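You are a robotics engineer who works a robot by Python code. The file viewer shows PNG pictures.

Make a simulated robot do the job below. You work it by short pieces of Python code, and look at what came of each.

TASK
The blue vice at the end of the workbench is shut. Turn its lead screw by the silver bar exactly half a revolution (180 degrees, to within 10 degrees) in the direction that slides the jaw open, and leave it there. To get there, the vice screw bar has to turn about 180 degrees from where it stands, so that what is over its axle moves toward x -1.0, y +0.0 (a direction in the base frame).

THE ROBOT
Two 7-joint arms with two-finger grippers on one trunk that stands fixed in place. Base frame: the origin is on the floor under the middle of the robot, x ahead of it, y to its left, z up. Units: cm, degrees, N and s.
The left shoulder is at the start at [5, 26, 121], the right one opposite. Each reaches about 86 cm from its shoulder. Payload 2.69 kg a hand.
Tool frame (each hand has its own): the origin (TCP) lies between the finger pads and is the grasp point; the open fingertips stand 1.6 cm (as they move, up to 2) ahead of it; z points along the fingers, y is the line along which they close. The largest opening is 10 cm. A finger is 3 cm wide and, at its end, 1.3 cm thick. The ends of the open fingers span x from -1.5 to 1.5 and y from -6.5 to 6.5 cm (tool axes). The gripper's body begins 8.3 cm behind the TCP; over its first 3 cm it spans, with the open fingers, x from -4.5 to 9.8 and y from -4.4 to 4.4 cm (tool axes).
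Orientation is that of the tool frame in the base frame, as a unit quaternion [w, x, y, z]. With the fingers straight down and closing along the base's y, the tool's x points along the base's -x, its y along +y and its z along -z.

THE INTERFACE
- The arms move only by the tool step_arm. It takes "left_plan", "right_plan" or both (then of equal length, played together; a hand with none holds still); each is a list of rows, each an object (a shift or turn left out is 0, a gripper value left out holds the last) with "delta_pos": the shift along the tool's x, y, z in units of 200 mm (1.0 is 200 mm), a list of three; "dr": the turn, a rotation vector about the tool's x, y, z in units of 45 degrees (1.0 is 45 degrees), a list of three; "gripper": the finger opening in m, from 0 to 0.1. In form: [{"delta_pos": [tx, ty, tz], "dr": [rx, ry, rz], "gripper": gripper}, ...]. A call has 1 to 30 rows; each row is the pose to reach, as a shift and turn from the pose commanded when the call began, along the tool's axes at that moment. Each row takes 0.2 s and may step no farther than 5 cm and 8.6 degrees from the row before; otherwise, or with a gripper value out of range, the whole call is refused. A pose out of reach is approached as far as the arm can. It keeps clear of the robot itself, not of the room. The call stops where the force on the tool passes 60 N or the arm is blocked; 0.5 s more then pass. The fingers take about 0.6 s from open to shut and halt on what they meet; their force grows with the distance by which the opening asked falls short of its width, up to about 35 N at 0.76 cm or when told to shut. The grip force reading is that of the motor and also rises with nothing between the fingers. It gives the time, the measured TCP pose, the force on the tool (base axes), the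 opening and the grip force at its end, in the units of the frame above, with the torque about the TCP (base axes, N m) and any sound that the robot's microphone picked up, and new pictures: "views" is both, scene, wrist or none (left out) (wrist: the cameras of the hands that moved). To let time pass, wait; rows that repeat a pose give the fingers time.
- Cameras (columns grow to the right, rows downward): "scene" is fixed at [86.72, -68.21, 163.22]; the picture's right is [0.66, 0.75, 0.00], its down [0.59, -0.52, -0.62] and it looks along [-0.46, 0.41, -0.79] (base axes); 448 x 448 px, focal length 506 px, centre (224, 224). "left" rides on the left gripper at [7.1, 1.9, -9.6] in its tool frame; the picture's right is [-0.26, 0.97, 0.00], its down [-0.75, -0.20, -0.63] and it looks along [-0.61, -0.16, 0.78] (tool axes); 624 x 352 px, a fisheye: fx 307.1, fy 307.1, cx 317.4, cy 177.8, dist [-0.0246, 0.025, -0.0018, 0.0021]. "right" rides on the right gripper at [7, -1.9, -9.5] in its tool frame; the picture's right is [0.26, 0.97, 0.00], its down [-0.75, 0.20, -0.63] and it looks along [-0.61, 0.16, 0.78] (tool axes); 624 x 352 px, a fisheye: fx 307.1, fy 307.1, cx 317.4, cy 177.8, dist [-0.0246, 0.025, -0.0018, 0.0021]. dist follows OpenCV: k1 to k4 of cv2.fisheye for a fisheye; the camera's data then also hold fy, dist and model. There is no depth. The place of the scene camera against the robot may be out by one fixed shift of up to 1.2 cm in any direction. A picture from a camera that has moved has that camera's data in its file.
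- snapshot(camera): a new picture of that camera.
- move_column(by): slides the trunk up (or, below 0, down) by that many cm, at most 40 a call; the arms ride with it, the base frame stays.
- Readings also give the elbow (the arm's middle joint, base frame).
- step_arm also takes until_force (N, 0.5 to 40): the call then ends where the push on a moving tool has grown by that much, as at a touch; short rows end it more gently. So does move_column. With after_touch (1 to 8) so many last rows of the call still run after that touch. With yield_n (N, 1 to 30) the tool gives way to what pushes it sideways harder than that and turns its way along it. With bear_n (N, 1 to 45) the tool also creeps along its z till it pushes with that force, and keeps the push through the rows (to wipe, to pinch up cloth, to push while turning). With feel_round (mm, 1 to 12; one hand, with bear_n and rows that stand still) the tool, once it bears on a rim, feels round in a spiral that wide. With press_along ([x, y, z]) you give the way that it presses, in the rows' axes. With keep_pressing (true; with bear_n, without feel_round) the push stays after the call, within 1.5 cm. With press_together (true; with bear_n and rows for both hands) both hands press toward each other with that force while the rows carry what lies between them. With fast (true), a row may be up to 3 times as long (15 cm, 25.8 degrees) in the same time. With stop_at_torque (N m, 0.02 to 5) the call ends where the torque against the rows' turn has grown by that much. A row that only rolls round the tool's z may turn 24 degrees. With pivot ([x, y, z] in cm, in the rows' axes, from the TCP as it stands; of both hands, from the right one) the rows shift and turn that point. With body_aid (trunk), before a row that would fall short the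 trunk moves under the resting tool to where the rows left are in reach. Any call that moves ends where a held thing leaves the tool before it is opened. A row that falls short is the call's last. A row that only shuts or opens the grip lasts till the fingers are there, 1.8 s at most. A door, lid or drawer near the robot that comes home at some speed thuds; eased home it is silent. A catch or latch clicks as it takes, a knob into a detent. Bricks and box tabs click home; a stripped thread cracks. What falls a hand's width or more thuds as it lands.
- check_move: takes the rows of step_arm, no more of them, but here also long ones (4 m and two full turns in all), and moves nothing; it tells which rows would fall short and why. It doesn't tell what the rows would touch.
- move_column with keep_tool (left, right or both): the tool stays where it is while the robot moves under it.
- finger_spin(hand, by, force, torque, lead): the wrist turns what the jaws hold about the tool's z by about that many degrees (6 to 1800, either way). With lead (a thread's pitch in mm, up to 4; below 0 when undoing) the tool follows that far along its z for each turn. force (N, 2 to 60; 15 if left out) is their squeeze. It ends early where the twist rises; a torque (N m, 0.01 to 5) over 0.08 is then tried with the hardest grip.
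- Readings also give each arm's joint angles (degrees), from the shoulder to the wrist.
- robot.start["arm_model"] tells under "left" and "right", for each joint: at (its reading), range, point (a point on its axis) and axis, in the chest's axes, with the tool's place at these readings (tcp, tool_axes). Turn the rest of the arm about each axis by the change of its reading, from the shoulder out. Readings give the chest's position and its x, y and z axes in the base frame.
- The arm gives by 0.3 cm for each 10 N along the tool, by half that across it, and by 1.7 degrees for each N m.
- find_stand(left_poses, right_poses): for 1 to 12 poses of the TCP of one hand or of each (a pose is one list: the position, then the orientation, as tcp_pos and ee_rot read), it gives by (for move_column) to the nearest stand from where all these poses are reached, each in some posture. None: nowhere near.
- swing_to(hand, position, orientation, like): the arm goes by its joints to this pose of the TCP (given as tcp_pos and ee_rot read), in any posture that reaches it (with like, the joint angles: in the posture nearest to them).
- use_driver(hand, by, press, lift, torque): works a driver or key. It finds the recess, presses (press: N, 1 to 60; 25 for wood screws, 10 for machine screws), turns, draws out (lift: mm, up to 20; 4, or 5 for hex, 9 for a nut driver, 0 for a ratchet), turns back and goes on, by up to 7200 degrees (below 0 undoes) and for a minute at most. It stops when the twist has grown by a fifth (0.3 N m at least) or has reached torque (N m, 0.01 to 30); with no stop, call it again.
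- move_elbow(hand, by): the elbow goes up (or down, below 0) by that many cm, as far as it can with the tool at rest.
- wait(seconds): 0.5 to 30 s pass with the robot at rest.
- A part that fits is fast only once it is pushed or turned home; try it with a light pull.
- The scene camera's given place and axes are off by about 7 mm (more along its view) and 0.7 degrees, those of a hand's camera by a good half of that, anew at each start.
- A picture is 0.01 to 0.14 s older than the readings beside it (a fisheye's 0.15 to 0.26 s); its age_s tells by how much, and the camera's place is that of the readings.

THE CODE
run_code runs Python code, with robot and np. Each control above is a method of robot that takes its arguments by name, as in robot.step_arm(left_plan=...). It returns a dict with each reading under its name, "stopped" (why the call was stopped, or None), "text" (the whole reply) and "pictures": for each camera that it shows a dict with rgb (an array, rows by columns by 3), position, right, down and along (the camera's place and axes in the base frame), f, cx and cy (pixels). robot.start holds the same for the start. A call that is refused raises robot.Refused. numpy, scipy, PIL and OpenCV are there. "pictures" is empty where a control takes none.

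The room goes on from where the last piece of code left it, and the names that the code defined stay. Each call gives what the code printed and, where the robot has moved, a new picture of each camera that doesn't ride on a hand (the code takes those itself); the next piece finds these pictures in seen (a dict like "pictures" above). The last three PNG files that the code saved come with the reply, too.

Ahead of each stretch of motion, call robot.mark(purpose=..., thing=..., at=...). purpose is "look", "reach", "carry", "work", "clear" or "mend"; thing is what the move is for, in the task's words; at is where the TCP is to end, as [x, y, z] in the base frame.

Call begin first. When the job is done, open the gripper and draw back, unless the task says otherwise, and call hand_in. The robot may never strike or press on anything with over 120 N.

Request:
begin()

```text
The code runs in /workdir/runs/start0.
t: 0.0
left_tcp_pos: [37.35, -5.0, 114.04]
left_ee_rot: [0.0, 0.0, 1.0, 0.0]
left_wrist_force: [1.1, -0.2, -0.9]
left_ft_torque: [-0.03, 0.02, -0.01]
left_finger_gap: 9.98
left_grasp_force: 0.0
left_joint angles: [109.0, 5.2, -86.2, 95.2, -70.6, 93.5, -88.6]
left_elbow: [36.43, 26.85, 131.78]
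right_tcp_pos: [27.79, -34.85, 113.07]
right_ee_rot: [0.0, -0.001, 1.0, 0.0]
right_wrist_force: [-0.7, 0.4, 0.6]
right_ft_torque: [0.0, -0.03, 0.01]
right_finger_gap: 10.01
right_grasp_force: 0.0
right_joint angles: [12.3, 111.3, 8.4, 137.2, -60.4, 88.5, -133.9]
right_elbow: [4.11, -56.5, 133.33]
trunk travel left (down, up): [-26.8, 5.5]
chest position: [-0.12, 0.0, 121.06]
chest axes: [[1.0, 0.0004, 0.0], [-0.0004, 1.0, 0.0], [0.0, 0.0, 1.0]]
at 0 s; pictures: scene
```

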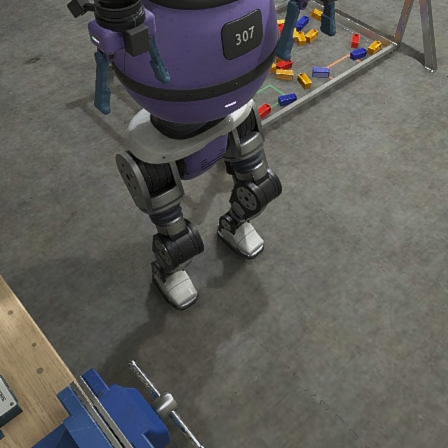

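```python
from PIL import Image
import json
print(robot.start.keys())
print(robot.start['arm_model'])
P={}
for c in ['scene','left','right']:
    r=robot.snapshot(camera=c)
    p=r['pictures'][c]; P[c]=p
    print(c,{k:v for k,v in p.items() if k!='rgb'})
    im=Image.fromarray(p['rgb']); im.resize((im.width*2,im.height*2),Image.LANCZOS).save(f'{c}0.png')
```

```text
dict_keys(['stopped', 'text', 't', 'left_tcp_pos', 'left_ee_rot', 'left_wrist_force', 'left_ft_torque', 'left_finger_gap', 'left_grasp_force', 'left_joint angles', 'left_elbow', 'right_tcp_pos', 'right_ee_rot', 'right_wrist_force', 'right_ft_torque', 'right_finger_gap', 'right_grasp_force', 'right_joint angles', 'right_elbow', 'trunk travel left (down, up)', 'chest position', 'chest axes', 'pictures', 'arm_model'])
{'left': {'at': [109.0, 5.18, -86.16, 95.23, -70.63, 93.54, -88.58], 'range': [[-66.0, 170.0], [-23.0, 147.0], [-147.0, 147.0], [2.0, 144.0], [-164.0, 164.0], [-115.0, 115.0], [-172.0, 172.0]], 'point': [[5.0, 19.14, 0.0], [5.0, 26.0, 0.0], [14.32, 26.89, 3.21], [36.2, 26.99, 10.88], [37.86, 16.77, 12.19], [37.36, -4.94, 13.56], [37.36, -4.94, 8.06]], 'axis': [[0.0, -1.0, 0.0], [-0.3255, 0.0, 0.9455], [-0.9417, -0.0903, -0.3242], [0.3305, -0.0668, -0.9414], [0.0227, 0.9978, -0.0628], [0.9997, -0.0227, 0.0003], [-0.0003, 0.001, 1.0]], 'slides': [False, False, False, False, False, False, False], 'tcp': [37.37, -4.96, -6.94], 'tool_axes': [[-1.0, -0.002, -0.0003], [-0.002, 1.0, -0.001], [0.0003, -0.001, -1.0]]}, 'right': {'at': [12.31, 111.3, 8.45, 137.22, -60.38, 88.48, -133.94], 'range': [[-66.0, 170.0], [-23.0, 147.0], [-147.0, 147.0], [2.0, 144.0], [-164.0, 164.0], [-115.0, 115.0], [-172.0, 172.0]], 'point': [[5.0, -19.14, 0.0], [5.0, -26.0, 0.0], [4.23, -35.22, 3.51], [4.32, -56.64, 12.4], [12.69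, -50.45, 13.12], [27.78, -34.78, 12.54], [27.78, -34.78, 7.04]], 'axis': [[0.0, -1.0, 0.0], [-0.977, 0.0, -0.2133], [-0.0775, -0.9317, 0.3549], [-0.3401, 0.3593, 0.869], [0.6934, 0.7201, -0.0264], [-0.7204, 0.6936, 0.0], [0.0, 0.0001, -1.0]], 'slides': [False, False, False, False, False, False, False], 'tcp': [27.78, -34.78, -7.96], 'tool_axes': [[-1.0, -0.0004, 0.0], [-0.0004, 1.0, 0.0001], [0.0, 0.0001, -1.0]]}}
scene {'position': array([ 86.72, -68.21, 163.22]), 'right': array([0.6593, 0.7519, 0.    ]), 'down': array([ 0.5913, -0.5186, -0.6176]), 'along': array([-0.4643,  0.4072, -0.7865]), 'f': 506.3, 'cx': 224.0, 'cy': 224.0, 'age_s': 0.023}
left {'position': array([ 30.36,  -3.09, 123.67]), 'right': array([ 2.552e-01,  9.669e-01, -8.000e-04]), 'down': array([ 0.7514, -0.1978,  0.6295]), 'along': array([ 0.6085, -0.1612, -0.777 ]), 'f': 307.1, 'cx': 317.4, 'cy': 177.8, 'fy': 307.1, 'dist': array([-0.0246,  0.025 , -0.0018,  0.0021]), 'model': 'fisheye', 'age_s': 0.219}
right {'position': array([ 20.8 , -36.63, 122.69]), 'right': array([-0.2569,  0.9665,  0.0018]), 'down': array([0.7512, 0.1985, 0.6295]), 'along': array([ 0.608 ,  0.1631, -0.777 ]), 'f': 307.1, 'cx': 317.4, 'cy': 177.8, 'fy': 307.1, 'dist': array([-0.0246,  0.025 , -0.0018,  0.0021]), 'model': 'fisheye', 'age_s': 0.258}
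at 0 s; pictures: scene0.png, left0.png, right0.png
```

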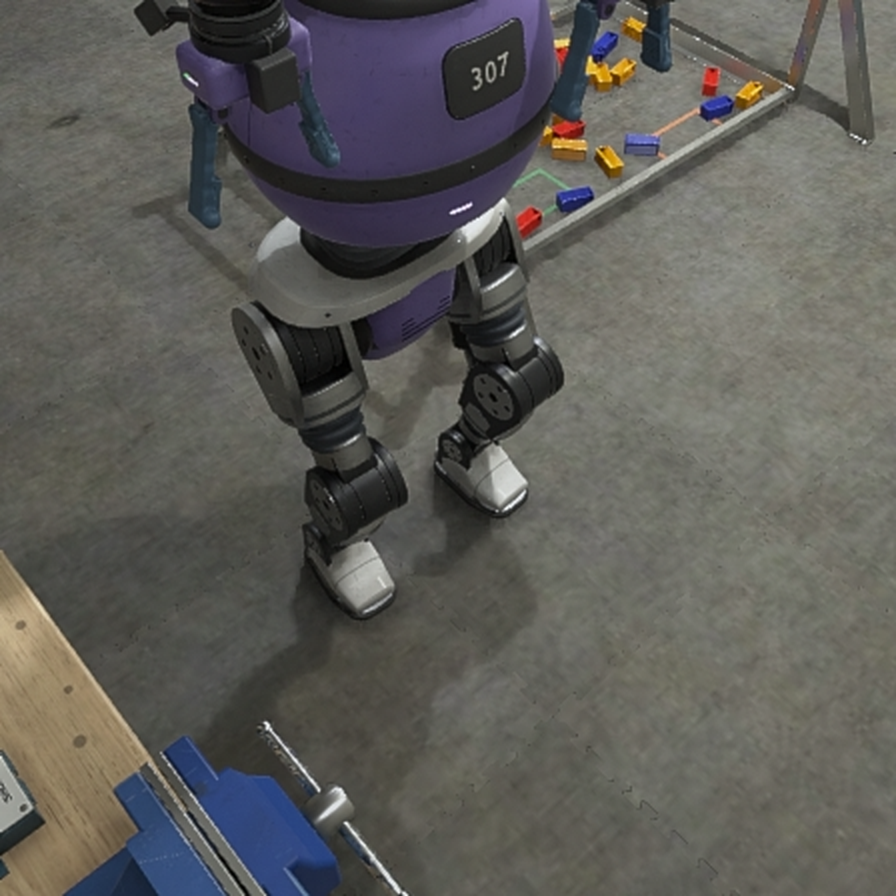

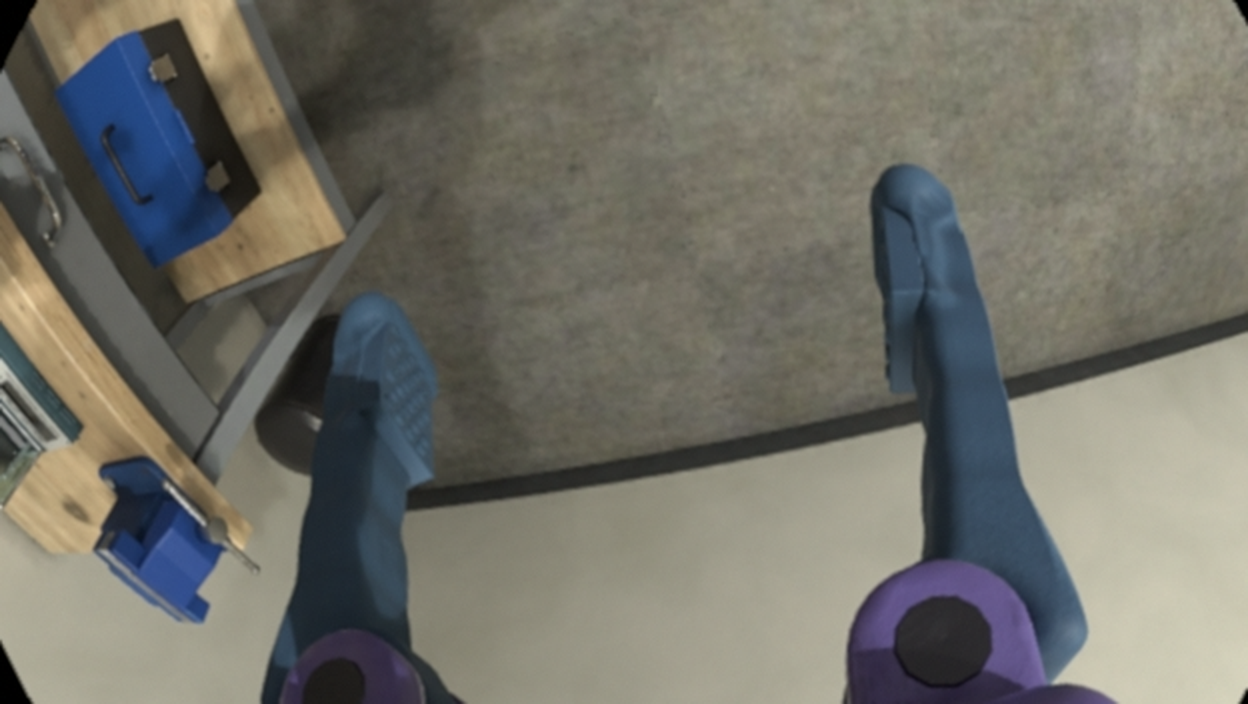

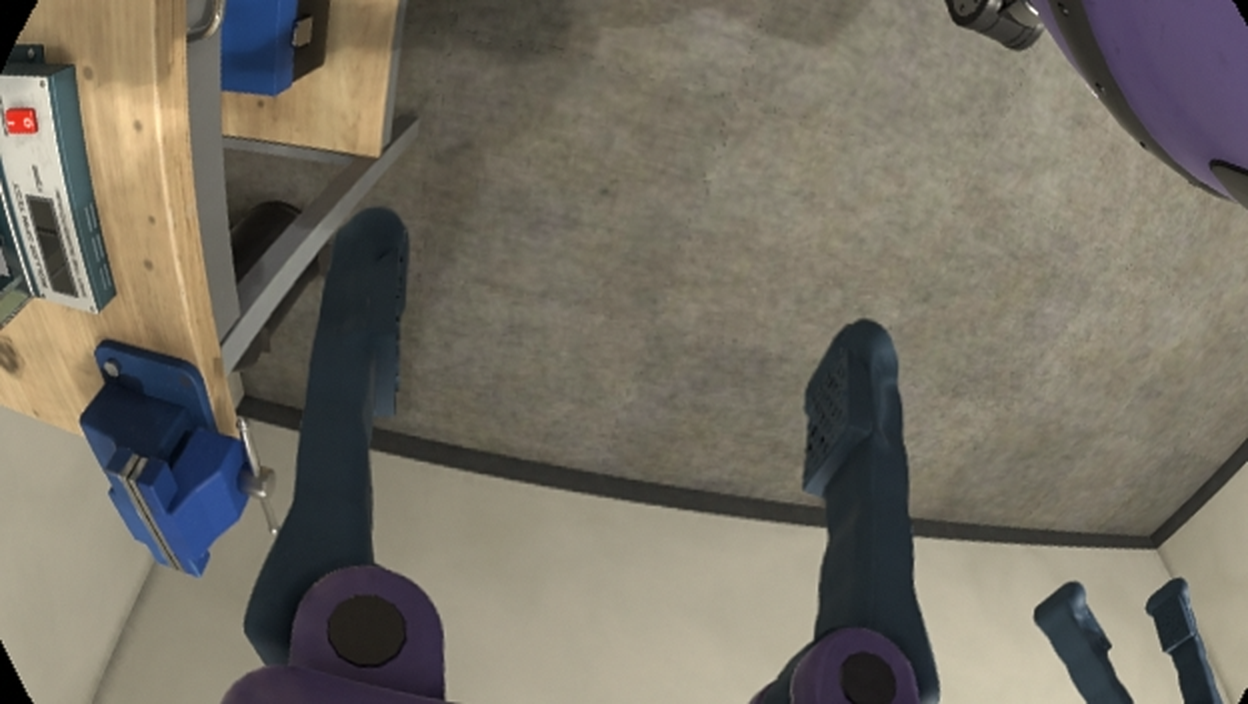

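```python
def crop(p,box,s,name):
    im=Image.fromarray(p['rgb']).crop(box); im=im.resize((im.width*s,im.height*s),Image.BICUBIC); im.save(name)
crop(P['scene'],(100,338,220,448),8,'a.png')
crop(P['left'],(40,220,150,320),9,'b.png')
crop(P['right'],(70,190,170,290),9,'c.png')
```

```text
at 0 s; pictures: a.png, b.png, c.png
```

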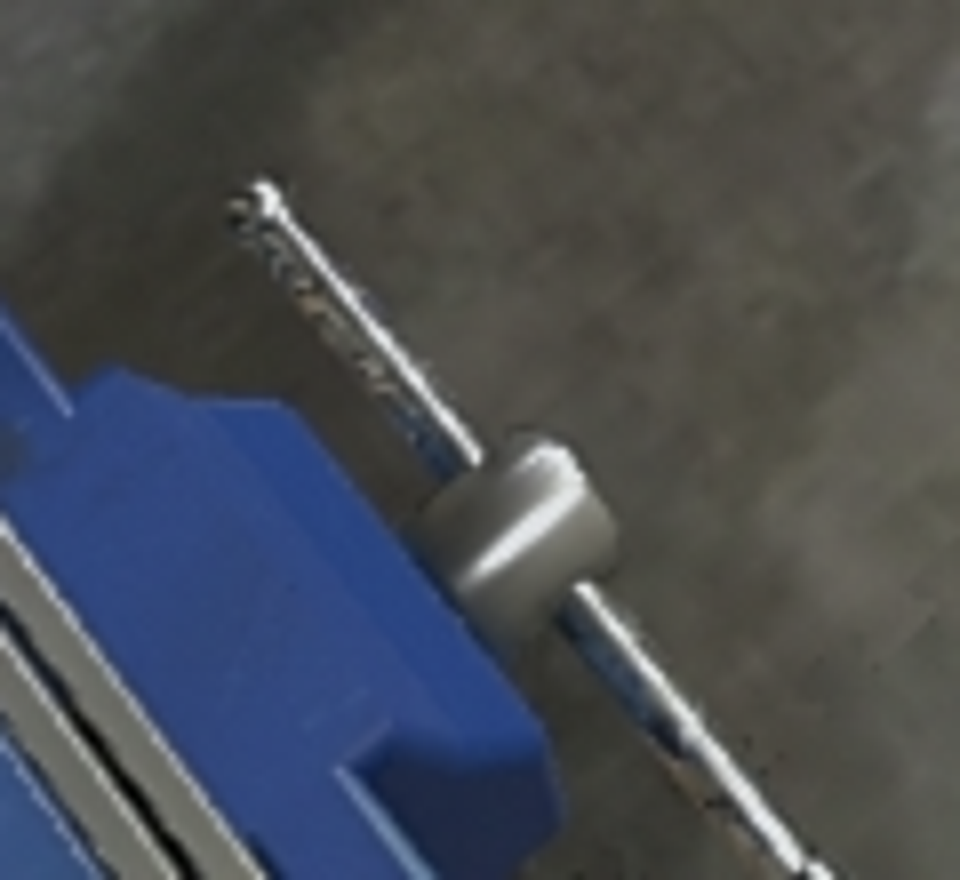

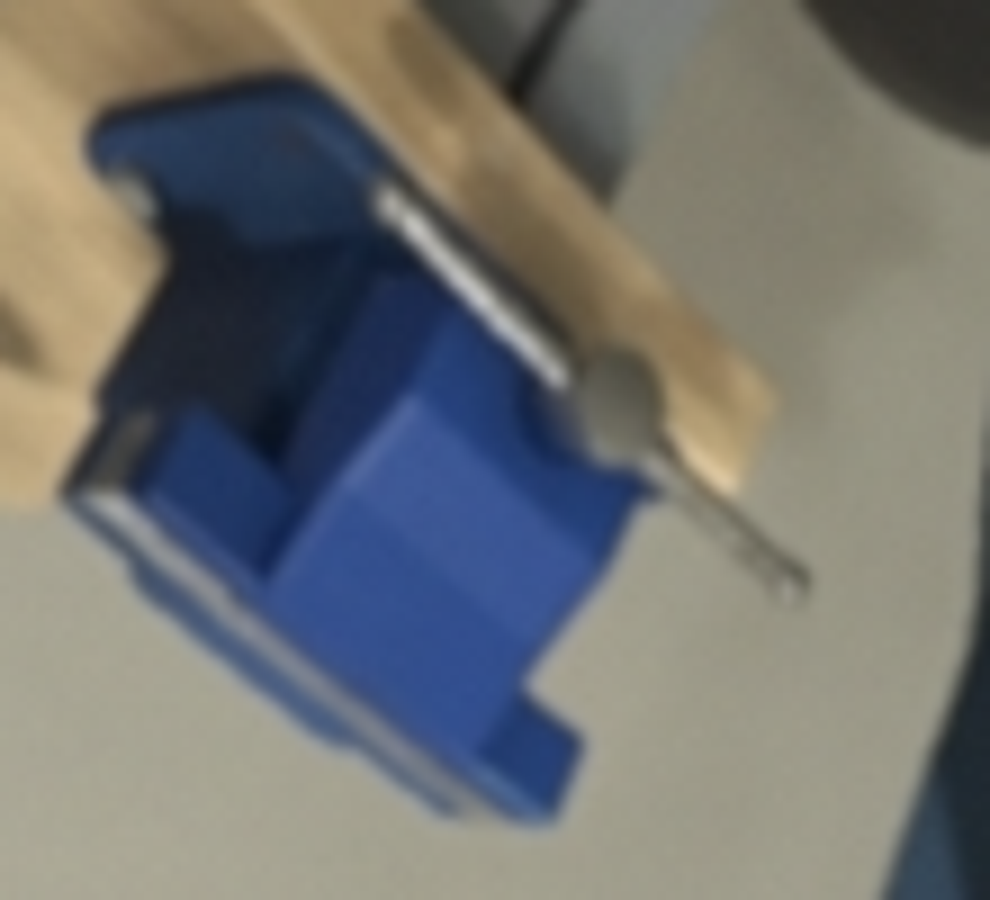

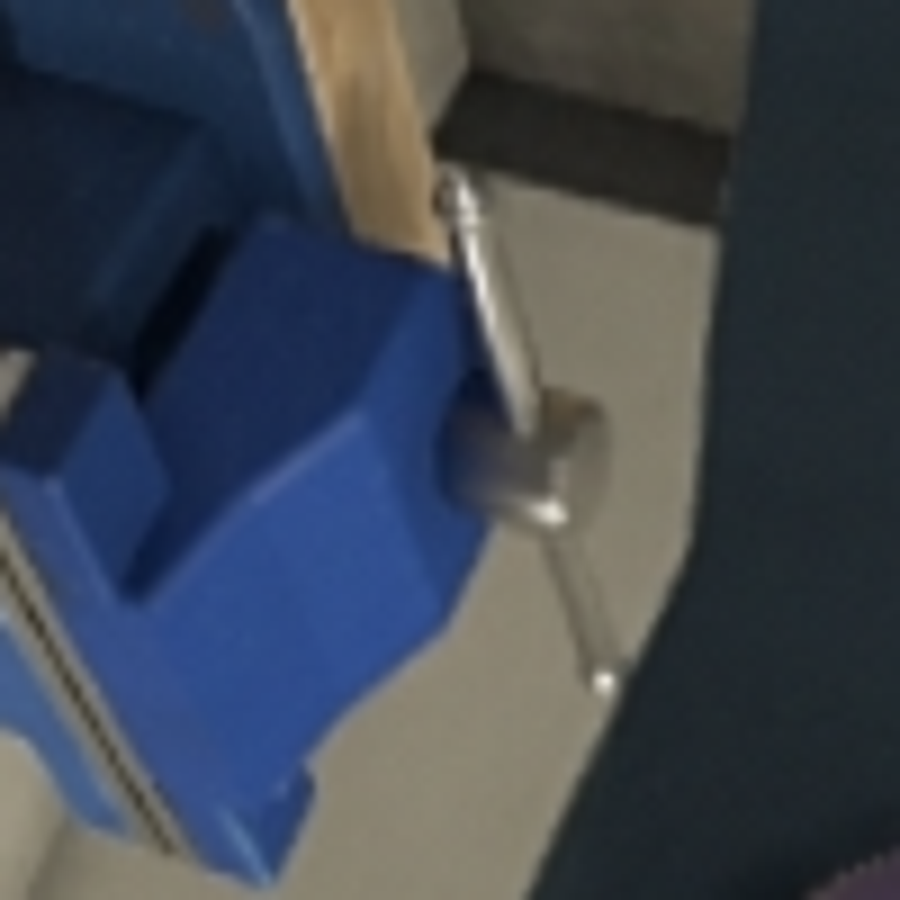

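```python
import cv2
from scipy.spatial.transform import Rotation as R
def ray(p,u,v):
    if p.get('model')=='fisheye':
        K=np.array([[p['f'],0,p['cx']],[0,p['fy'],p['cy']],[0,0,1.]])
        x,y=(u-p['cx'])/p['f'],(v-p['cy'])/p['fy']
        td=np.hypot(x,y); t=td; k=p['dist']
        for i in range(30):
            t=td/(1+k[0]*t**2+k[1]*t**4+k[2]*t**6+k[3]*t**8)
        d=np.sin(t)*(x/td*p['right']+y/td*p['down'])+np.cos(t)*p['along']
    else:
        d=(u-p['cx'])/p['f']*p['right']+(v-p['cy'])/p['f']*p['down']+p['along']
    return np.array(p['position'],float),d/np.linalg.norm(d)
def proj(p,X):
    d=np.array(X,float)-p['position']; x,y,z=d@p['right'],d@p['down'],d@p['along']
    if p.get('model')=='fisheye':
        r=np.hypot(x,y); t=np.arctan2(r,z); k=p['dist']; td=t*(1+k[0]*t**2+k[1]*t**4+k[2]*t**6+k[3]*t**8)
        return np.array([p['cx']+p['f']*td*x/r,p['cy']+p['fy']*td*y/r])
    return np.array([p['cx']+p['f']*x/z,p['cy']+p['f']*y/z])
def tri(obs):
    A=np.zeros((3,3));b=np.zeros(3);rs=[ray(*o) for o in obs]
    for o,d in rs:
        M=np.eye(3)-np.outer(d,d);A+=M;b+=M@o
    X=np.linalg.solve(A,b)
    return X,[round(float(np.linalg.norm(np.cross(X-o,d))),2) for o,d in rs]
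S=lambda x,y:(P['scene'],100+x/8-.5,338+y/8-.5)
L=lambda x,y:(P['left'],40+x/9-.5,220+y/9-.5)
Q=lambda x,y:(P['right'],70+x/9-.5,190+y/9-.5)
for n,o in dict(near=[S(255,205),L(392,197),Q(462,195)],far=[S(810,892),L(790,582),Q(603,680)],hubface=[S(578,490),L(622,405),Q(580,458)],hubc=[S(522,545),L(600,405),Q(535,465)]).items():
    print(n,tri(o), tri(o[1:]),tri([o[0],o[2]]))
```

```text
near (array([ 56.78347861, -58.70372856,  94.70020753]), [0.51, 0.18, 0.36]) (array([ 56.74328873, -58.25976207,  94.83525417]), [0.06, 0.06]) (array([ 56.6674534 , -58.72412517,  94.70352994]), [0.43, 0.43])
far (array([ 71.96914494, -58.70633587,  94.68166768]), [0.39, 0.16, 0.24]) (array([ 71.97987767, -58.45347594,  94.74195598]), [0.02, 0.02]) (array([ 71.88246693, -58.74754909,  94.74141766]), [0.31, 0.31])
hubface (array([ 64.34677782, -57.66855094,  94.56730087]), [0.26, 0.27, 0.25]) (array([ 64.41923129, -57.54826295,  94.56417073]), [0.22, 0.22]) (array([ 64.20166208, -57.67097616,  94.39460626]), [0.19, 0.19])
hubc (array([ 64.55023257, -58.7974457 ,  94.60280135]), [0.43, 0.14, 0.3]) (array([ 64.46771591, -58.41598946,  94.73559638]), [0.02, 0.02]) (array([ 64.46843876, -58.82249961,  94.6212987 ]), [0.36, 0.36])
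at 0 s; pictures: none, as the robot has not moved
```

```python
for n,o in dict(face_top_near=[S(285,403),L(455,305),Q(360,412)],face_top_far=[S(540,722),L(603,555),Q(445,620)],slope_near=[S(190,400),L(412,397),Q(250,497)]).items():
    print(n,tri(o),tri(o[1:]))
# bench corner / edge
def plane(p,a,b):
    o,d1=ray(p,*a);_,d2=ray(p,*b);n=np.cross(d1,d2);return o,n/np.linalg.norm(n)
o1,d1=ray(P['scene'],0.5,274.5);print(o1,d1)
for z in (86,87,88,89,90):
    print(z,o1+d1*(z-o1[2])/d1[2], (lambda o,d:o+d*(z-o[2])/d[2])(*ray(*L(735,490))))
C=np.array([64.4,-58.6,94.7])
def q_of(Rm):
    q=R.from_matrix(Rm).as_quat();return [q[3],q[0],q[1],q[2]]
def R_of(q): return R.from_quat([q[1],q[2],q[3],q[0]]).as_matrix()
RA=np.array([[-1,0,0],[0,0,-1],[0,-1,0]],float).T
print(np.linalg.det(RA))
def arc(side,r,tilt,angs):
    R0=R.from_euler('z',side*tilt,degrees=True).as_matrix()@RA
    out=[]
    for a in angs:
        T=R.from_rotvec(np.radians(a)*np.array([0,-1,0])).as_matrix()
        out.append((C+T@np.array([side*r,0.3,0]),T@R0))
    return out
for side in(-1,1):
  for tilt in (0,10):
    ps=arc(side,4.5,tilt,range(0,181,30))
    print(side,tilt,robot.find_stand(right_poses=[list(map(float,p))+list(map(float,q_of(Rm))) for p,Rm in ps])['text'])
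```

```text
face_top_near (array([ 60.6430298 , -60.50252608,  95.84737699]), [0.58, 1.16, 1.09]) (array([ 61.15484479, -60.6022142 ,  95.56410561]), [1.07, 1.07])
face_top_far (array([ 67.64527266, -60.61983447,  96.80944853]), [0.35, 0.12, 0.24]) (array([ 67.59835291, -60.32698194,  96.88958969]), [0.01, 0.01])
slope_near (array([ 60.87633466, -61.73792684,  98.17538831]), [0.96, 1.43, 1.07]) (array([ 62.26522208, -62.52168856,  97.36017925]), [1.09, 1.09])
[ 86.72 -68.21 163.22] [-0.63443387  0.02146116 -0.77267916]
86 [ 23.31595607 -66.06521475  86.        ] [ 79.37859553 -72.90027797  86.        ]
87 [ 24.13703926 -66.09298975  87.        ] [ 78.07733204 -71.04707176  87.        ]
88 [ 24.95812245 -66.12076475  88.        ] [ 76.77606856 -69.19386555  88.        ]
89 [ 25.77920564 -66.14853974  89.        ] [ 75.47480507 -67.34065934  89.        ]
90 [ 26.60028883 -66.17631474  90.        ] [ 74.17354158 -65.48745313  90.        ]
1.0
-1 0 by: None
-1 10 by: -20.0
1 0 by: None
1 10 by: -20.0
at 0 s; pictures: scene
```

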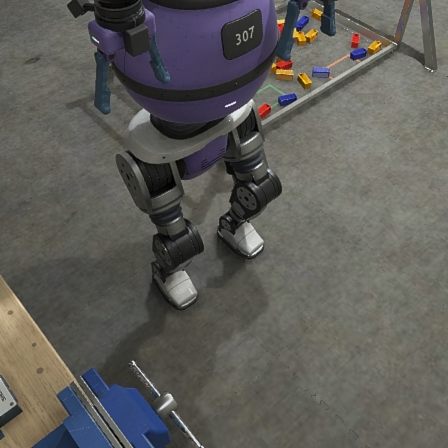

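```python
from scipy.optimize import least_squares
M=robot.start['arm_model']['right']
def fk(q,chest):
    T=np.eye(4);el=None
    for i in range(7):
        Rm=R.from_rotvec(np.radians(q[i]-M['at'][i])*np.array(M['axis'][i])).as_matrix();p=np.array(M['point'][i])
        if i==3: el=T[:3,:3]@p+T[:3,3]+chest
        A=np.eye(4);A[:3,:3]=Rm;A[:3,3]=p-Rm@p;T=T@A
    return T[:3,:3]@np.array(M['tcp'])+T[:3,3]+chest,T[:3,:3]@np.array(M['tool_axes']).T,el
lo,hi=np.array(M['range']).T
def ik(p,Rm,q0,chest):
    def f(q):
        a,b,_=fk(q,chest)
        return np.r_[a-p,20*R.from_matrix(b@Rm.T).as_rotvec(),0.003*(q-q0)]
    s=least_squares(f,np.clip(q0,lo+.1,hi-.1),bounds=(lo,hi));return s.x,np.linalg.norm(s.fun[:6])
from scipy.spatial.transform import Slerp
for d in (16,20):
    chest=np.array([-0.12,0,121.06-d]);q=np.array(M['at'])
    p0,R0,_=fk(q,chest)
    ps=arc(1,5.2,14,range(0,181,20))
    pre=ps[0][0]-ps[0][1][:,2]*7
    sl=Slerp([0,1],R.from_matrix([R0,ps[0][1]]))
    path=[(p0+(pre-p0)*s,sl(s).as_matrix()) for s in np.linspace(0,1,21)[1:]]+ps
    print(d)
    for i,(p,Rm) in enumerate(path):
        q,e=ik(p,Rm,q,chest)
        if i%4==3 or i>19: print(i,p.round(1),q.round(0),round(e,2),fk(q,chest)[2].round(0))
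```

```text
16
3 [ 35.7 -38.1  96.6] [ -11.  130.   19.  127.  -71.   81. -137.] 0.0 [ 11. -51. 126.]
7 [ 43.8 -41.5  96.1] [ -26.  144.   20.  116.  -82.   79. -136.] 0.0 [ 19. -45. 128.]
11 [ 51.8 -44.8  95.7] [ -44.  147.   27.  102. -100.   88. -136.] 0.0 [ 26. -43. 124.]
15 [ 59.9 -48.2  95.2] [ -63.  147.   39.   84. -124.   98. -144.] 0.0 [ 31. -43. 116.]
19 [ 67.9 -51.5  94.7] [ -66.  147.   33.   77. -141.   88. -146.] 5.02 [ 31. -43. 115.]
20 [ 69.6 -58.3  94.7] [ -66.  147.   26.   69. -139.   77. -146.] 5.06 [ 31. -43. 115.]
21 [ 69.3 -58.3  96.5] [ -66.  147.   26.   69. -142.   80. -127.] 4.99 [ 31. -43. 115.]
22 [ 68.4 -58.3  98. ] [ -66.  147.   27.   69. -144.   85. -108.] 4.93 [ 31. -43. 115.]
23 [ 67.  -58.3  99.2] [ -66.  147.   27.   70. -145.   90.  -89.] 4.87 [ 31. -43. 115.]
24 [ 65.3 -58.3  99.8] [ -66.  147.   27.   70. -144.   96.  -69.] 4.83 [ 31. -43. 115.]
25 [ 63.5 -58.3  99.8] [ -66.  147.   28.   70. -142.  100.  -49.] 4.81 [ 31. -43. 115.]
26 [ 61.8 -58.3  99.2] [ -66.  147.   28.   71. -138.  104.  -28.] 4.81 [ 31. -43. 115.]
27 [ 60.4 -58.3  98. ] [ -66.  147.   28.   71. -133.  105.   -6.] 4.81 [ 31. -43. 115.]
28 [ 59.5 -58.3  96.5] [ -66.  147.   28.   71. -128.  105.   15.] 4.81 [ 31. -43. 115.]
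29 [ 59.2 -58.3  94.7] [ -66.  147.   28.   71. -123.  102.   36.] 4.81 [ 31. -43. 115.]
20
3 [ 35.7 -38.1  93.4] [ -10.  130.   19.  127.  -70.   82. -137.] 0.0 [ 11. -51. 122.]
7 [ 43.8 -41.5  93.7] [ -24.  144.   21.  115.  -81.   80. -138.] 0.0 [ 18. -45. 125.]
11 [ 51.8 -44.8  94.1] [ -41.  147.   27.  101.  -99.   89. -139.] 0.0 [ 25. -43. 121.]
15 [ 59.9 -48.2  94.4] [ -60.  147.   39.   84. -123.   98. -146.] 0.0 [ 30. -43. 114.]
19 [ 67.9 -51.5  94.7] [ -66.  147.   38.   74. -142.   91. -152.] 3.67 [ 31. -43. 111.]
20 [ 69.6 -58.3  94.7] [ -66.  147.   30.   65. -140.   79. -152.] 3.71 [ 31. -43. 111.]
21 [ 69.3 -58.3  96.5] [ -66.  147.   31.   65. -144.   82. -132.] 3.66 [ 31. -43. 111.]
22 [ 68.4 -58.3  98. ] [ -66.  147.   31.   66. -146.   87. -113.] 3.6 [ 31. -43. 111.]
23 [ 67.  -58.3  99.2] [ -66.  147.   31.   66. -148.   92.  -94.] 3.54 [ 31. -43. 111.]
24 [ 65.3 -58.3  99.8] [ -66.  147.   31.   66. -147.   97.  -74.] 3.5 [ 31. -43. 111.]
25 [ 63.5 -58.3  99.8] [ -66.  147.   31.   66. -145.  102.  -54.] 3.47 [ 31. -43. 111.]
26 [ 61.8 -58.3  99.2] [ -66.  147.   32.   67. -141.  106.  -34.] 3.46 [ 31. -43. 111.]
27 [ 60.4 -58.3  98. ] [ -66.  147.   32.   67. -137.  108.  -12.] 3.45 [ 31. -43. 111.]
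28 [ 59.5 -58.3  96.5] [ -66.  147.   32.   67. -131.  108.    9.] 3.45 [ 31. -43. 111.]
29 [ 59.2 -58.3  94.7] [ -66.  147.   32.   67. -126.  106.   31.] 3.46 [ 31. -43. 111.]
at 0 s; pictures: none, as the robot has not moved
```

```python
chest=np.array([-0.12,0,121.06-20])
for q0 in ([60,20,80,40,0,80,-150],[80,30,90,40,-90,90,-150],[100,25,50,40,-130,90,-150],[100,10,0,40,-160,90,-150],[80,30,-90,40,-90,90,-150]):
    q=np.array(q0,float)
    q,e=ik(pre,ps[0][1],q,chest);print(q.round(0),round(e,2),fk(q,chest)[2].round(0))
    for p,Rm in ps[::3]:
        q,e=ik(p,Rm,q,chest);print('    ',q.round(0),round(e,2),fk(q,chest)[2].round(0))
def rows(p0,R0,poses,grip=None):
    out=[]
    for i,(p,Rm) in enumerate(poses):
        r={'delta_pos':[float(x) for x in R0.T@(np.array(p)-p0)/20],'dr':[float(x) for x in np.degrees(R.from_matrix(R0.T@Rm).as_rotvec())/45]}
        if grip is not None: r['gripper']=float(grip[i] if hasattr(grip,'__len__') else grip)
        out.append(r)
    return out
p0=np.array(robot.start['right_tcp_pos']);R0=R_of(robot.start['right_ee_rot'])
sl=Slerp([0,1],R.from_matrix([R0,ps[0][1]]))
up=np.array([0,0,20.])
path=[(p0+(pre+up-p0)*s,sl(s).as_matrix()) for s in np.linspace(0,1,17)[1:]]+[(p+up,Rm) for p,Rm in ps]
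print(robot.check_move(right_plan=rows(p0,R0,path))['text'])
```

```text
[  87.  -23.   98.   58.  -12.   41. -167.] 0.02 [ 36. -15.  99.]
     [  87.  -11.   98.   46.  -13.   41. -168.] 0.0 [ 38. -22.  99.]
     [  80.  -11.   80.   47.   -4.   49. -109.] 0.0 [ 37. -22.  96.]
     [ 76. -11.  71.  48.   9.  62. -56.] 0.0 [ 37. -22.  94.]
     [ 75. -11.  69.  49.  25.  70.  -4.] 0.0 [ 37. -22.  93.]
[ 106.  -13.  141.   58.  -65.   55. -145.] 0.0 [ 37. -20. 108.]
     [ 102.   -3.  140.   46.  -66.   52. -150.] 0.0 [ 38. -26. 106.]
     [ 99.  -6. 129.  47. -62.  60. -89.] 0.0 [ 38. -24. 105.]
     [ 97.  -8. 124.  48. -49.  70. -34.] 0.0 [ 38. -23. 104.]
     [ 96.  -9. 121.  49. -32.  71.  19.] 0.0 [ 38. -23. 104.]
[ 107.  -12.  144.   58.  -68.   56. -144.] 0.0 [ 36. -20. 109.]
     [ 102.   -2.  143.   46.  -69.   53. -149.] 0.0 [ 37. -26. 107.]
     [100.  -5. 133.  47. -66.  61. -88.] 0.0 [ 38. -24. 105.]
     [ 99.  -7. 128.  48. -54.  71. -33.] 0.0 [ 38. -24. 105.]
     [ 98.  -8. 126.  49. -37.  72.  21.] 0.0 [ 38. -23. 104.]
[  94.   33. -112.   58. -164.   99. -165.] 0.0 [ 34. -42. 102.]
     [  93.   33. -113.   46. -164.   87. -166.] 0.0 [ 34. -42. 102.]
     [  97.   31. -125.   47. -164.   96. -104.] 0.0 [ 34. -42. 104.]
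     [  96.   33. -121.   48. -164.  110.  -46.] 0.0 [ 34. -42. 103.]
     [  93.   34. -114.   49. -156.  115.   16.] 0.0 [ 33. -43. 102.]
[ 103.   28. -133.   58. -147.   95. -157.] 0.0 [ 34. -40. 106.]
     [ 100.   29. -134.   46. -147.   84. -160.] 0.0 [ 34. -41. 105.]
     [  98.   31. -128.   47. -161.   95. -103.] 0.0 [ 34. -41. 104.]
     [  96.   33. -121.   48. -164.  110.  -46.] 0.0 [ 34. -42. 103.]
     [  93.   34. -114.   49. -156.  115.   16.] 0.0 [ 33. -43. 102.]
right hand would fall short: row 14, 15, 16, 17, 18, 19, 20, 21, 22, 23, 24, 25, 26 (row 14: joint 1, 2 at its end (1 is at the shoulder); short by 0.4 cm and 1.0 degrees; another posture of the arm reaches the last pose; with body_aid the robot looks for a place from which the rows are in reach)
at 0 s; pictures: scene
```

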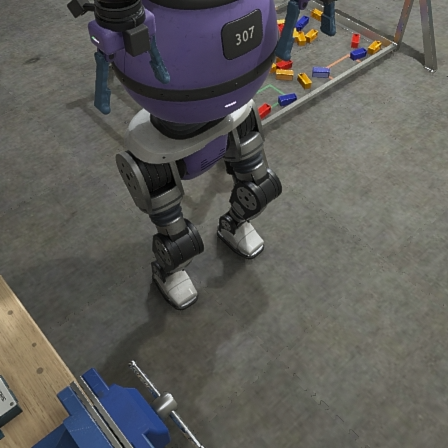

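```python
rng=np.random.default_rng(0)
qs=np.array(M['at']);ch0=np.array([-0.12,0,121.06])
F=np.diag([-1.,-1,1])
res=[]
for opt,Fl in (('A',np.eye(3)),('B',F)):
    for k in range(70):
        q,e=ik(pre,ps[0][1]@Fl,rng.uniform(lo,hi),chest)
        if e>0.3: continue
        q,e=ik(pre,ps[0][1]@Fl,q,chest)
        tr=np.array([fk(qs+(q-qs)*s,ch0)[0] for s in np.linspace(0,1,21)])
        u=(tr[-1]-tr[0]);u/=np.linalg.norm(u)
        dev=np.linalg.norm(np.cross(tr-tr[0],u),axis=1).max();ln=np.linalg.norm(np.diff(tr,axis=0),axis=1).sum()
        qq=q.copy();mg=min((q-lo).min(),(hi-q).min())
        for p,Rm in ps:
            qq,e=ik(p,Rm@Fl,qq,chest);mg=min(mg,(qq-lo).min(),(hi-qq).min())
            if mg<1:break
        if mg>1: res.append((round(ln),opt,q.round(0).tolist(),round(dev),round(tr[:,2].min()),round(tr[:,1].min()),round(mg),fk(q,chest)[2].round(0).tolist()))
for r in sorted(res): print(r)
```

```text
(71, 'A', [72.0, 32.0, -64.0, 58.0, -22.0, -98.0, -5.0], 17, 113, -56, 4, [33.0, -42.0, 93.0])
(73, 'A', [69.0, 30.0, -57.0, 58.0, -28.0, -97.0, -8.0], 17, 113, -57, 6, [33.0, -41.0, 91.0])
(76, 'A', [64.0, 27.0, -46.0, 58.0, -37.0, -94.0, -12.0], 19, 113, -58, 7, [32.0, -40.0, 89.0])
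(78, 'A', [62.0, 25.0, -39.0, 58.0, -44.0, -92.0, -15.0], 20, 113, -58, 8, [32.0, -39.0, 88.0])
(78, 'A', [62.0, 25.0, -39.0, 58.0, -43.0, -92.0, -15.0], 20, 113, -58, 8, [32.0, -39.0, 88.0])
(80, 'A', [59.0, 22.0, -31.0, 58.0, -50.0, -89.0, -17.0], 21, 113, -59, 9, [32.0, -37.0, 87.0])
(81, 'A', [58.0, 20.0, -27.0, 58.0, -54.0, -87.0, -19.0], 22, 113, -59, 10, [32.0, -36.0, 86.0])
(81, 'A', [59.0, 21.0, -29.0, 58.0, -52.0, -88.0, -18.0], 21, 113, -59, 9, [32.0, -37.0, 86.0])
(84, 'A', [56.0, 16.0, -18.0, 58.0, -62.0, -83.0, -21.0], 23, 113, -60, 10, [33.0, -34.0, 85.0])
(90, 'B', [67.0, 29.0, -53.0, 58.0, 149.0, 96.0, -9.0], 27, 113, -58, 6, [33.0, -41.0, 91.0])
(90, 'B', [67.0, 29.0, -53.0, 58.0, 149.0, 96.0, -9.0], 27, 113, -58, 6, [33.0, -41.0, 91.0])
(93, 'A', [55.0, 1.0, 10.0, 58.0, -88.0, -68.0, -25.0], 28, 113, -64, 11, [33.0, -27.0, 84.0])
(93, 'A', [55.0, 2.0, 8.0, 58.0, -87.0, -69.0, -25.0], 28, 113, -64, 11, [33.0, -27.0, 84.0])
(94, 'B', [56.0, 14.0, -15.0, 58.0, 115.0, 82.0, -22.0], 29, 113, -60, 10, [33.0, -34.0, 85.0])
(95, 'B', [55.0, 10.0, -7.0, 58.0, 107.0, 78.0, -23.0], 30, 113, -60, 11, [33.0, -31.0, 84.0])
(97, 'A', [56.0, -4.0, 19.0, 58.0, -97.0, -63.0, -25.0], 30, 113, -66, 10, [33.0, -24.0, 84.0])
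(97, 'B', [55.0, 4.0, 3.0, 58.0, 98.0, 72.0, -25.0], 31, 113, -61, 11, [33.0, -29.0, 84.0])
(104, 'A', [59.0, -10.0, 31.0, 58.0, -110.0, -57.0, -23.0], 33, 113, -68, 10, [34.0, -21.0, 86.0])
(104, 'B', [57.0, -6.0, 23.0, 58.0, 79.0, 61.0, -24.0], 33, 113, -63, 10, [34.0, -23.0, 85.0])
(104, 'B', [58.0, -6.0, 24.0, 58.0, 77.0, 60.0, -24.0], 33, 113, -64, 10, [34.0, -23.0, 85.0])
(106, 'B', [59.0, -9.0, 28.0, 58.0, 73.0, 58.0, -23.0], 34, 113, -64, 10, [34.0, -22.0, 85.0])
(113, 'B', [63.0, -15.0, 43.0, 58.0, 56.0, 51.0, -19.0], 36, 113, -67, 8, [34.0, -19.0, 88.0])
(114, 'A', [64.0, -15.0, 45.0, 58.0, -126.0, -50.0, -19.0], 37, 113, -72, 8, [34.0, -19.0, 88.0])
(114, 'B', [64.0, -16.0, 46.0, 58.0, 53.0, 50.0, -18.0], 37, 113, -67, 7, [34.0, -18.0, 88.0])
(114, 'B', [64.0, -16.0, 46.0, 58.0, 53.0, 50.0, -18.0], 37, 113, -67, 7, [34.0, -18.0, 88.0])
(119, 'B', [68.0, -19.0, 55.0, 58.0, 42.0, 47.0, -14.0], 38, 113, -68, 4, [35.0, -17.0, 90.0])
(119, 'B', [68.0, -19.0, 56.0, 58.0, 41.0, 46.0, -14.0], 38, 113, -69, 4, [35.0, -17.0, 90.0])
(123, 'A', [68.0, -19.0, 57.0, 58.0, -140.0, -46.0, -13.0], 41, 113, -76, 4, [35.0, -17.0, 90.0])
(123, 'A', [68.0, -19.0, 57.0, 58.0, -140.0, -46.0, -13.0], 41, 113, -75, 4, [35.0, -17.0, 90.0])
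(125, 'A', [69.0, -19.0, 59.0, 58.0, -142.0, -45.0, -12.0], 42, 113, -76, 4, [35.0, -17.0, 91.0])
(154, 'A', [96.0, -21.0, 115.0, 58.0, -35.0, 45.0, -156.0], 48, 113, -78, 2, [36.0, -16.0, 103.0])
(157, 'A', [98.0, -20.0, 121.0, 58.0, -41.0, 46.0, -153.0], 49, 113, -79, 3, [36.0, -17.0, 104.0])
(227, 'B', [105.0, -14.0, 138.0, 58.0, 119.0, -53.0, -146.0], 63, 108, -93, 9, [36.0, -19.0, 108.0])
at 0 s; pictures: none, as the robot has not moved
```

```python
def st(r):
    for k in ['stopped','t','right_tcp_pos','right_ee_rot','right_wrist_force','right_ft_torque','right_finger_gap','right_grasp_force','right_joint angles','right_elbow','chest position']:
        print(k,r.get(k))
robot.mark(purpose='reach',thing='silver bar of the vice screw',at=[float(x) for x in pre])
r=robot.swing_to(hand='right',position=[float(x) for x in pre+up],orientation=[float(x) for x in q_of(ps[0][1])],like=[64,27,-46,58,-37,-94,-12])
print(r['text'])
P1=robot.snapshot(camera='right')['pictures']['right']
crop(P1,(0,0,624,352),2,'r1.png')
```

```text
t: 4.7
left_tcp_pos: [37.34, -5.0, 114.04]
left_ee_rot: [0.0, 0.0, 1.0, 0.0]
left_wrist_force: [0.9, 0.0, 0.3]
left_ft_torque: [-0.05, 0.02, 0.0]
left_finger_gap: 9.98
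left_grasp_force: 0.0
left_joint angles: [109.0, 5.2, -86.2, 95.3, -70.6, 93.5, -88.6]
left_elbow: [36.43, 26.85, 131.78]
right_tcp_pos: [67.98, -51.6, 114.71]
right_ee_rot: [-0.089, 0.085, -0.701, 0.702]
right_wrist_force: [-0.1, 1.0, -0.1]
right_ft_torque: [0.0, 0.01, 0.02]
right_finger_gap: 10.01
right_grasp_force: 0.0
right_joint angles: [78.2, 34.1, -78.5, 59.1, -10.8, -99.9, 1.1]
right_elbow: [32.88, -42.74, 115.56]
trunk travel left (down, up): [-26.8, 5.5]
chest position: [-0.12, 0.0, 121.07]
chest axes: [[1.0, 0.0, 0.0], [0.0, 1.0, 0.0001], [0.0, -0.0001, 1.0]]
at 5 s; pictures: scene, r1.png
```

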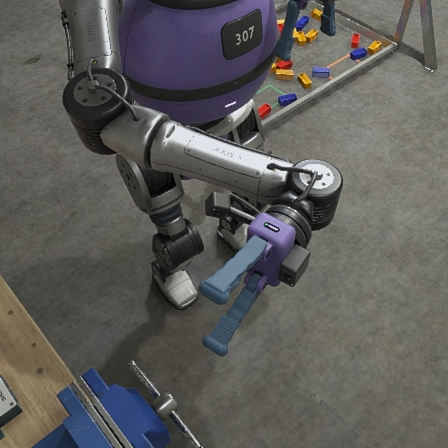

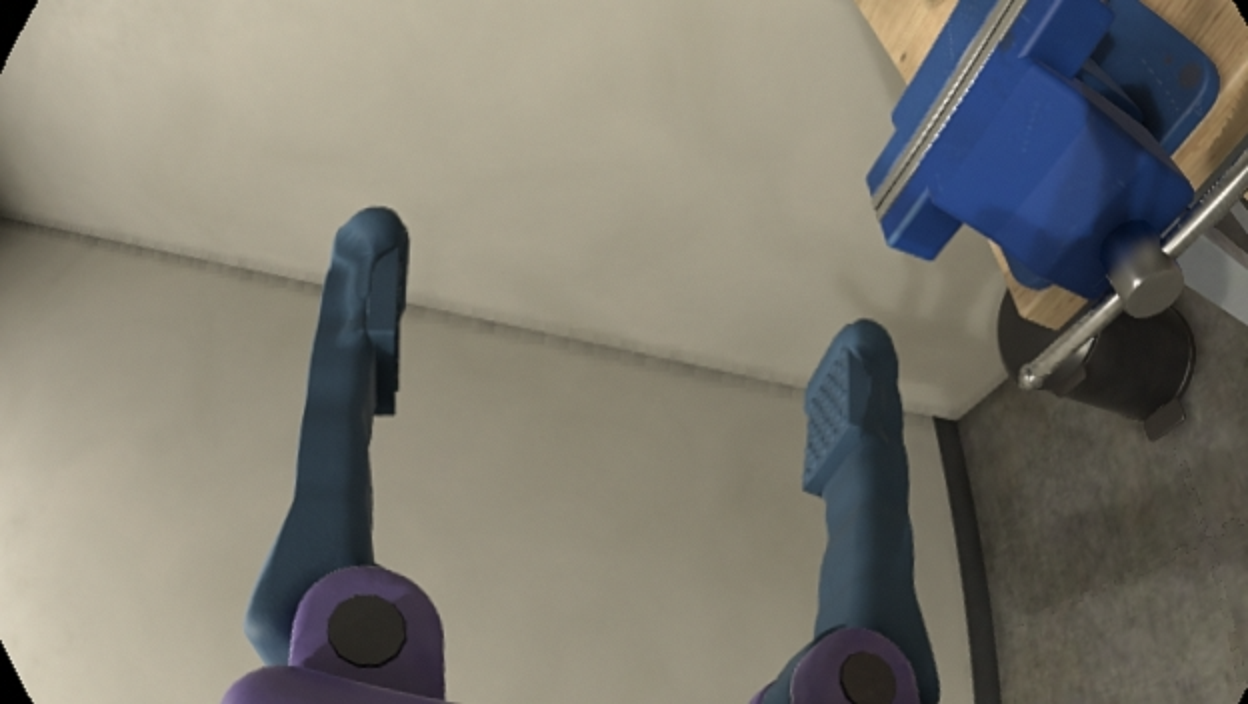

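```python
for X in ([64.4,-57.6,94.7],[72,-58.6,94.7]): print(proj(P1,X)*2+1)
r=robot.move_column(by=-20)
st(r)
P2=robot.snapshot(camera='right')['pictures']['right']
crop(P2,(0,0,624,352),2,'r2.png')
crop(P1,(484,60,624,200),7,'r1c.png')
p0=np.array(r['right_tcp_pos']);R0=R_of(r['right_ee_rot'])
print(robot.check_move(right_plan=rows(p0,R0,ps))['text'])
```

```text
[1189.92857689  270.00720842]
[1060.45329571  364.50230813]
stopped None
t 7.8
right_tcp_pos [67.91, -51.57, 94.72]
right_ee_rot [-0.089, 0.085, -0.701, 0.702]
right_wrist_force [0.8, 0.2, 0.1]
right_ft_torque [-0.01, 0.03, 0.01]
right_finger_gap 10.01
right_grasp_force 0.0
right_joint angles [78.0, 34.1, -78.1, 59.0, -11.1, -99.9, 1.0]
right_elbow [32.91, -42.6, 95.67]
chest position [0.05, 0.05, 101.09]
every row is in reach
at 8 s; pictures: scene, r2.png, r1c.png
```

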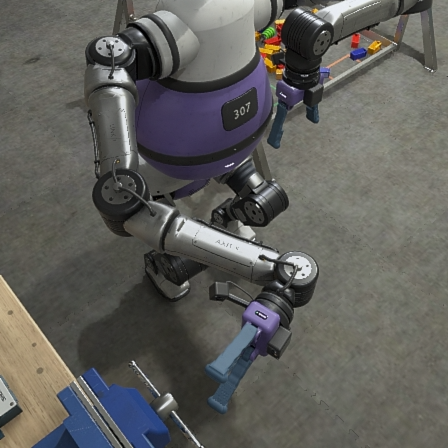

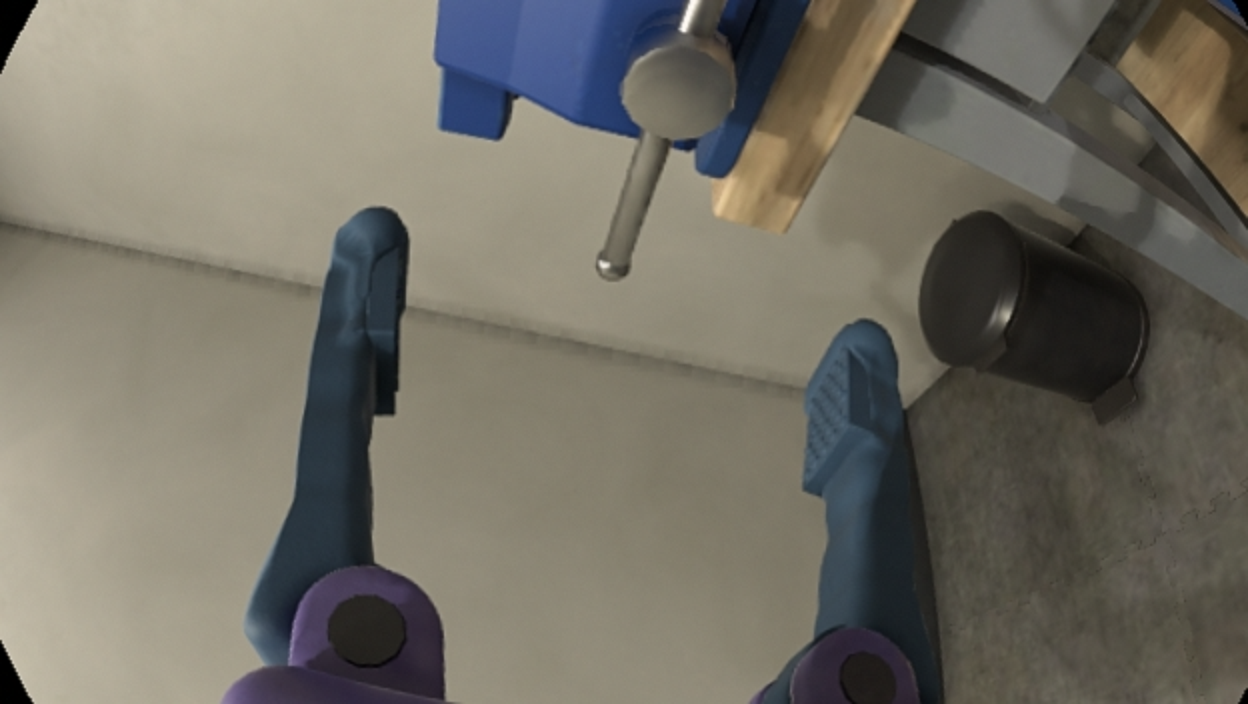

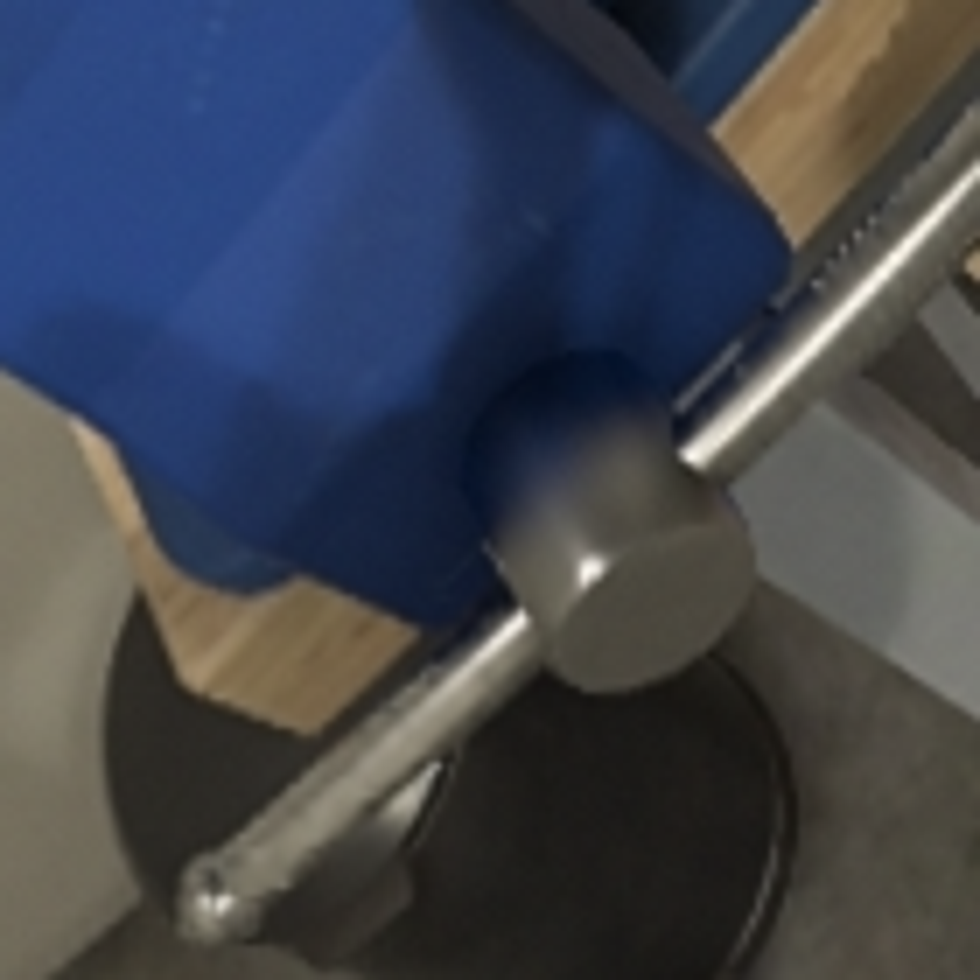

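```python
rr=robot.snapshot(camera='right');P3=rr['pictures']['right']
PL=robot.snapshot(camera='left')['pictures']['left']
PS=robot.snapshot(camera='scene')['pictures']['scene']
print(rr.get('t'),{k:v for k,v in P3.items() if k!='rgb'})
print({k:v for k,v in P1.items() if k!='rgb'})
for X in ([64.4,-57.6,94.7],[72,-58.6,94.7]): print((proj(P3,X)+.5-[260,0])*6)
crop(P3,(260,0,420,160),6,'a.png')
crop(P2,(260,0,420,160),6,'b.png')
crop(PL,(0,0,624,352),2,'c.png')
```

```text
None {'position': array([ 58.88, -44.  ,  96.73]), 'right': array([-0.2468, -0.0637, -0.967 ]), 'down': array([ 0.574 ,  0.7943, -0.1989]), 'along': array([ 0.7808, -0.604 , -0.1596]), 'f': 307.1, 'cx': 317.4, 'cy': 177.8, 'fy': 307.1, 'dist': array([-0.0246,  0.025 , -0.0018,  0.0021]), 'model': 'fisheye', 'age_s': 0.241}
{'position': array([ 58.85, -43.97, 116.63]), 'right': array([-0.2473, -0.0635, -0.9669]), 'down': array([ 0.5761,  0.7927, -0.1994]), 'along': array([ 0.7791, -0.6063, -0.1595]), 'f': 307.1, 'cx': 317.4, 'cy': 177.8, 'fy': 307.1, 'dist': array([-0.0246,  0.025 , -0.0018,  0.0021]), 'model': 'fisheye', 'age_s': 0.25}
[537.44732178 133.13194443]
[315.02281736 726.10620085]
at 8 s; pictures: a.png, b.png, c.png
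```

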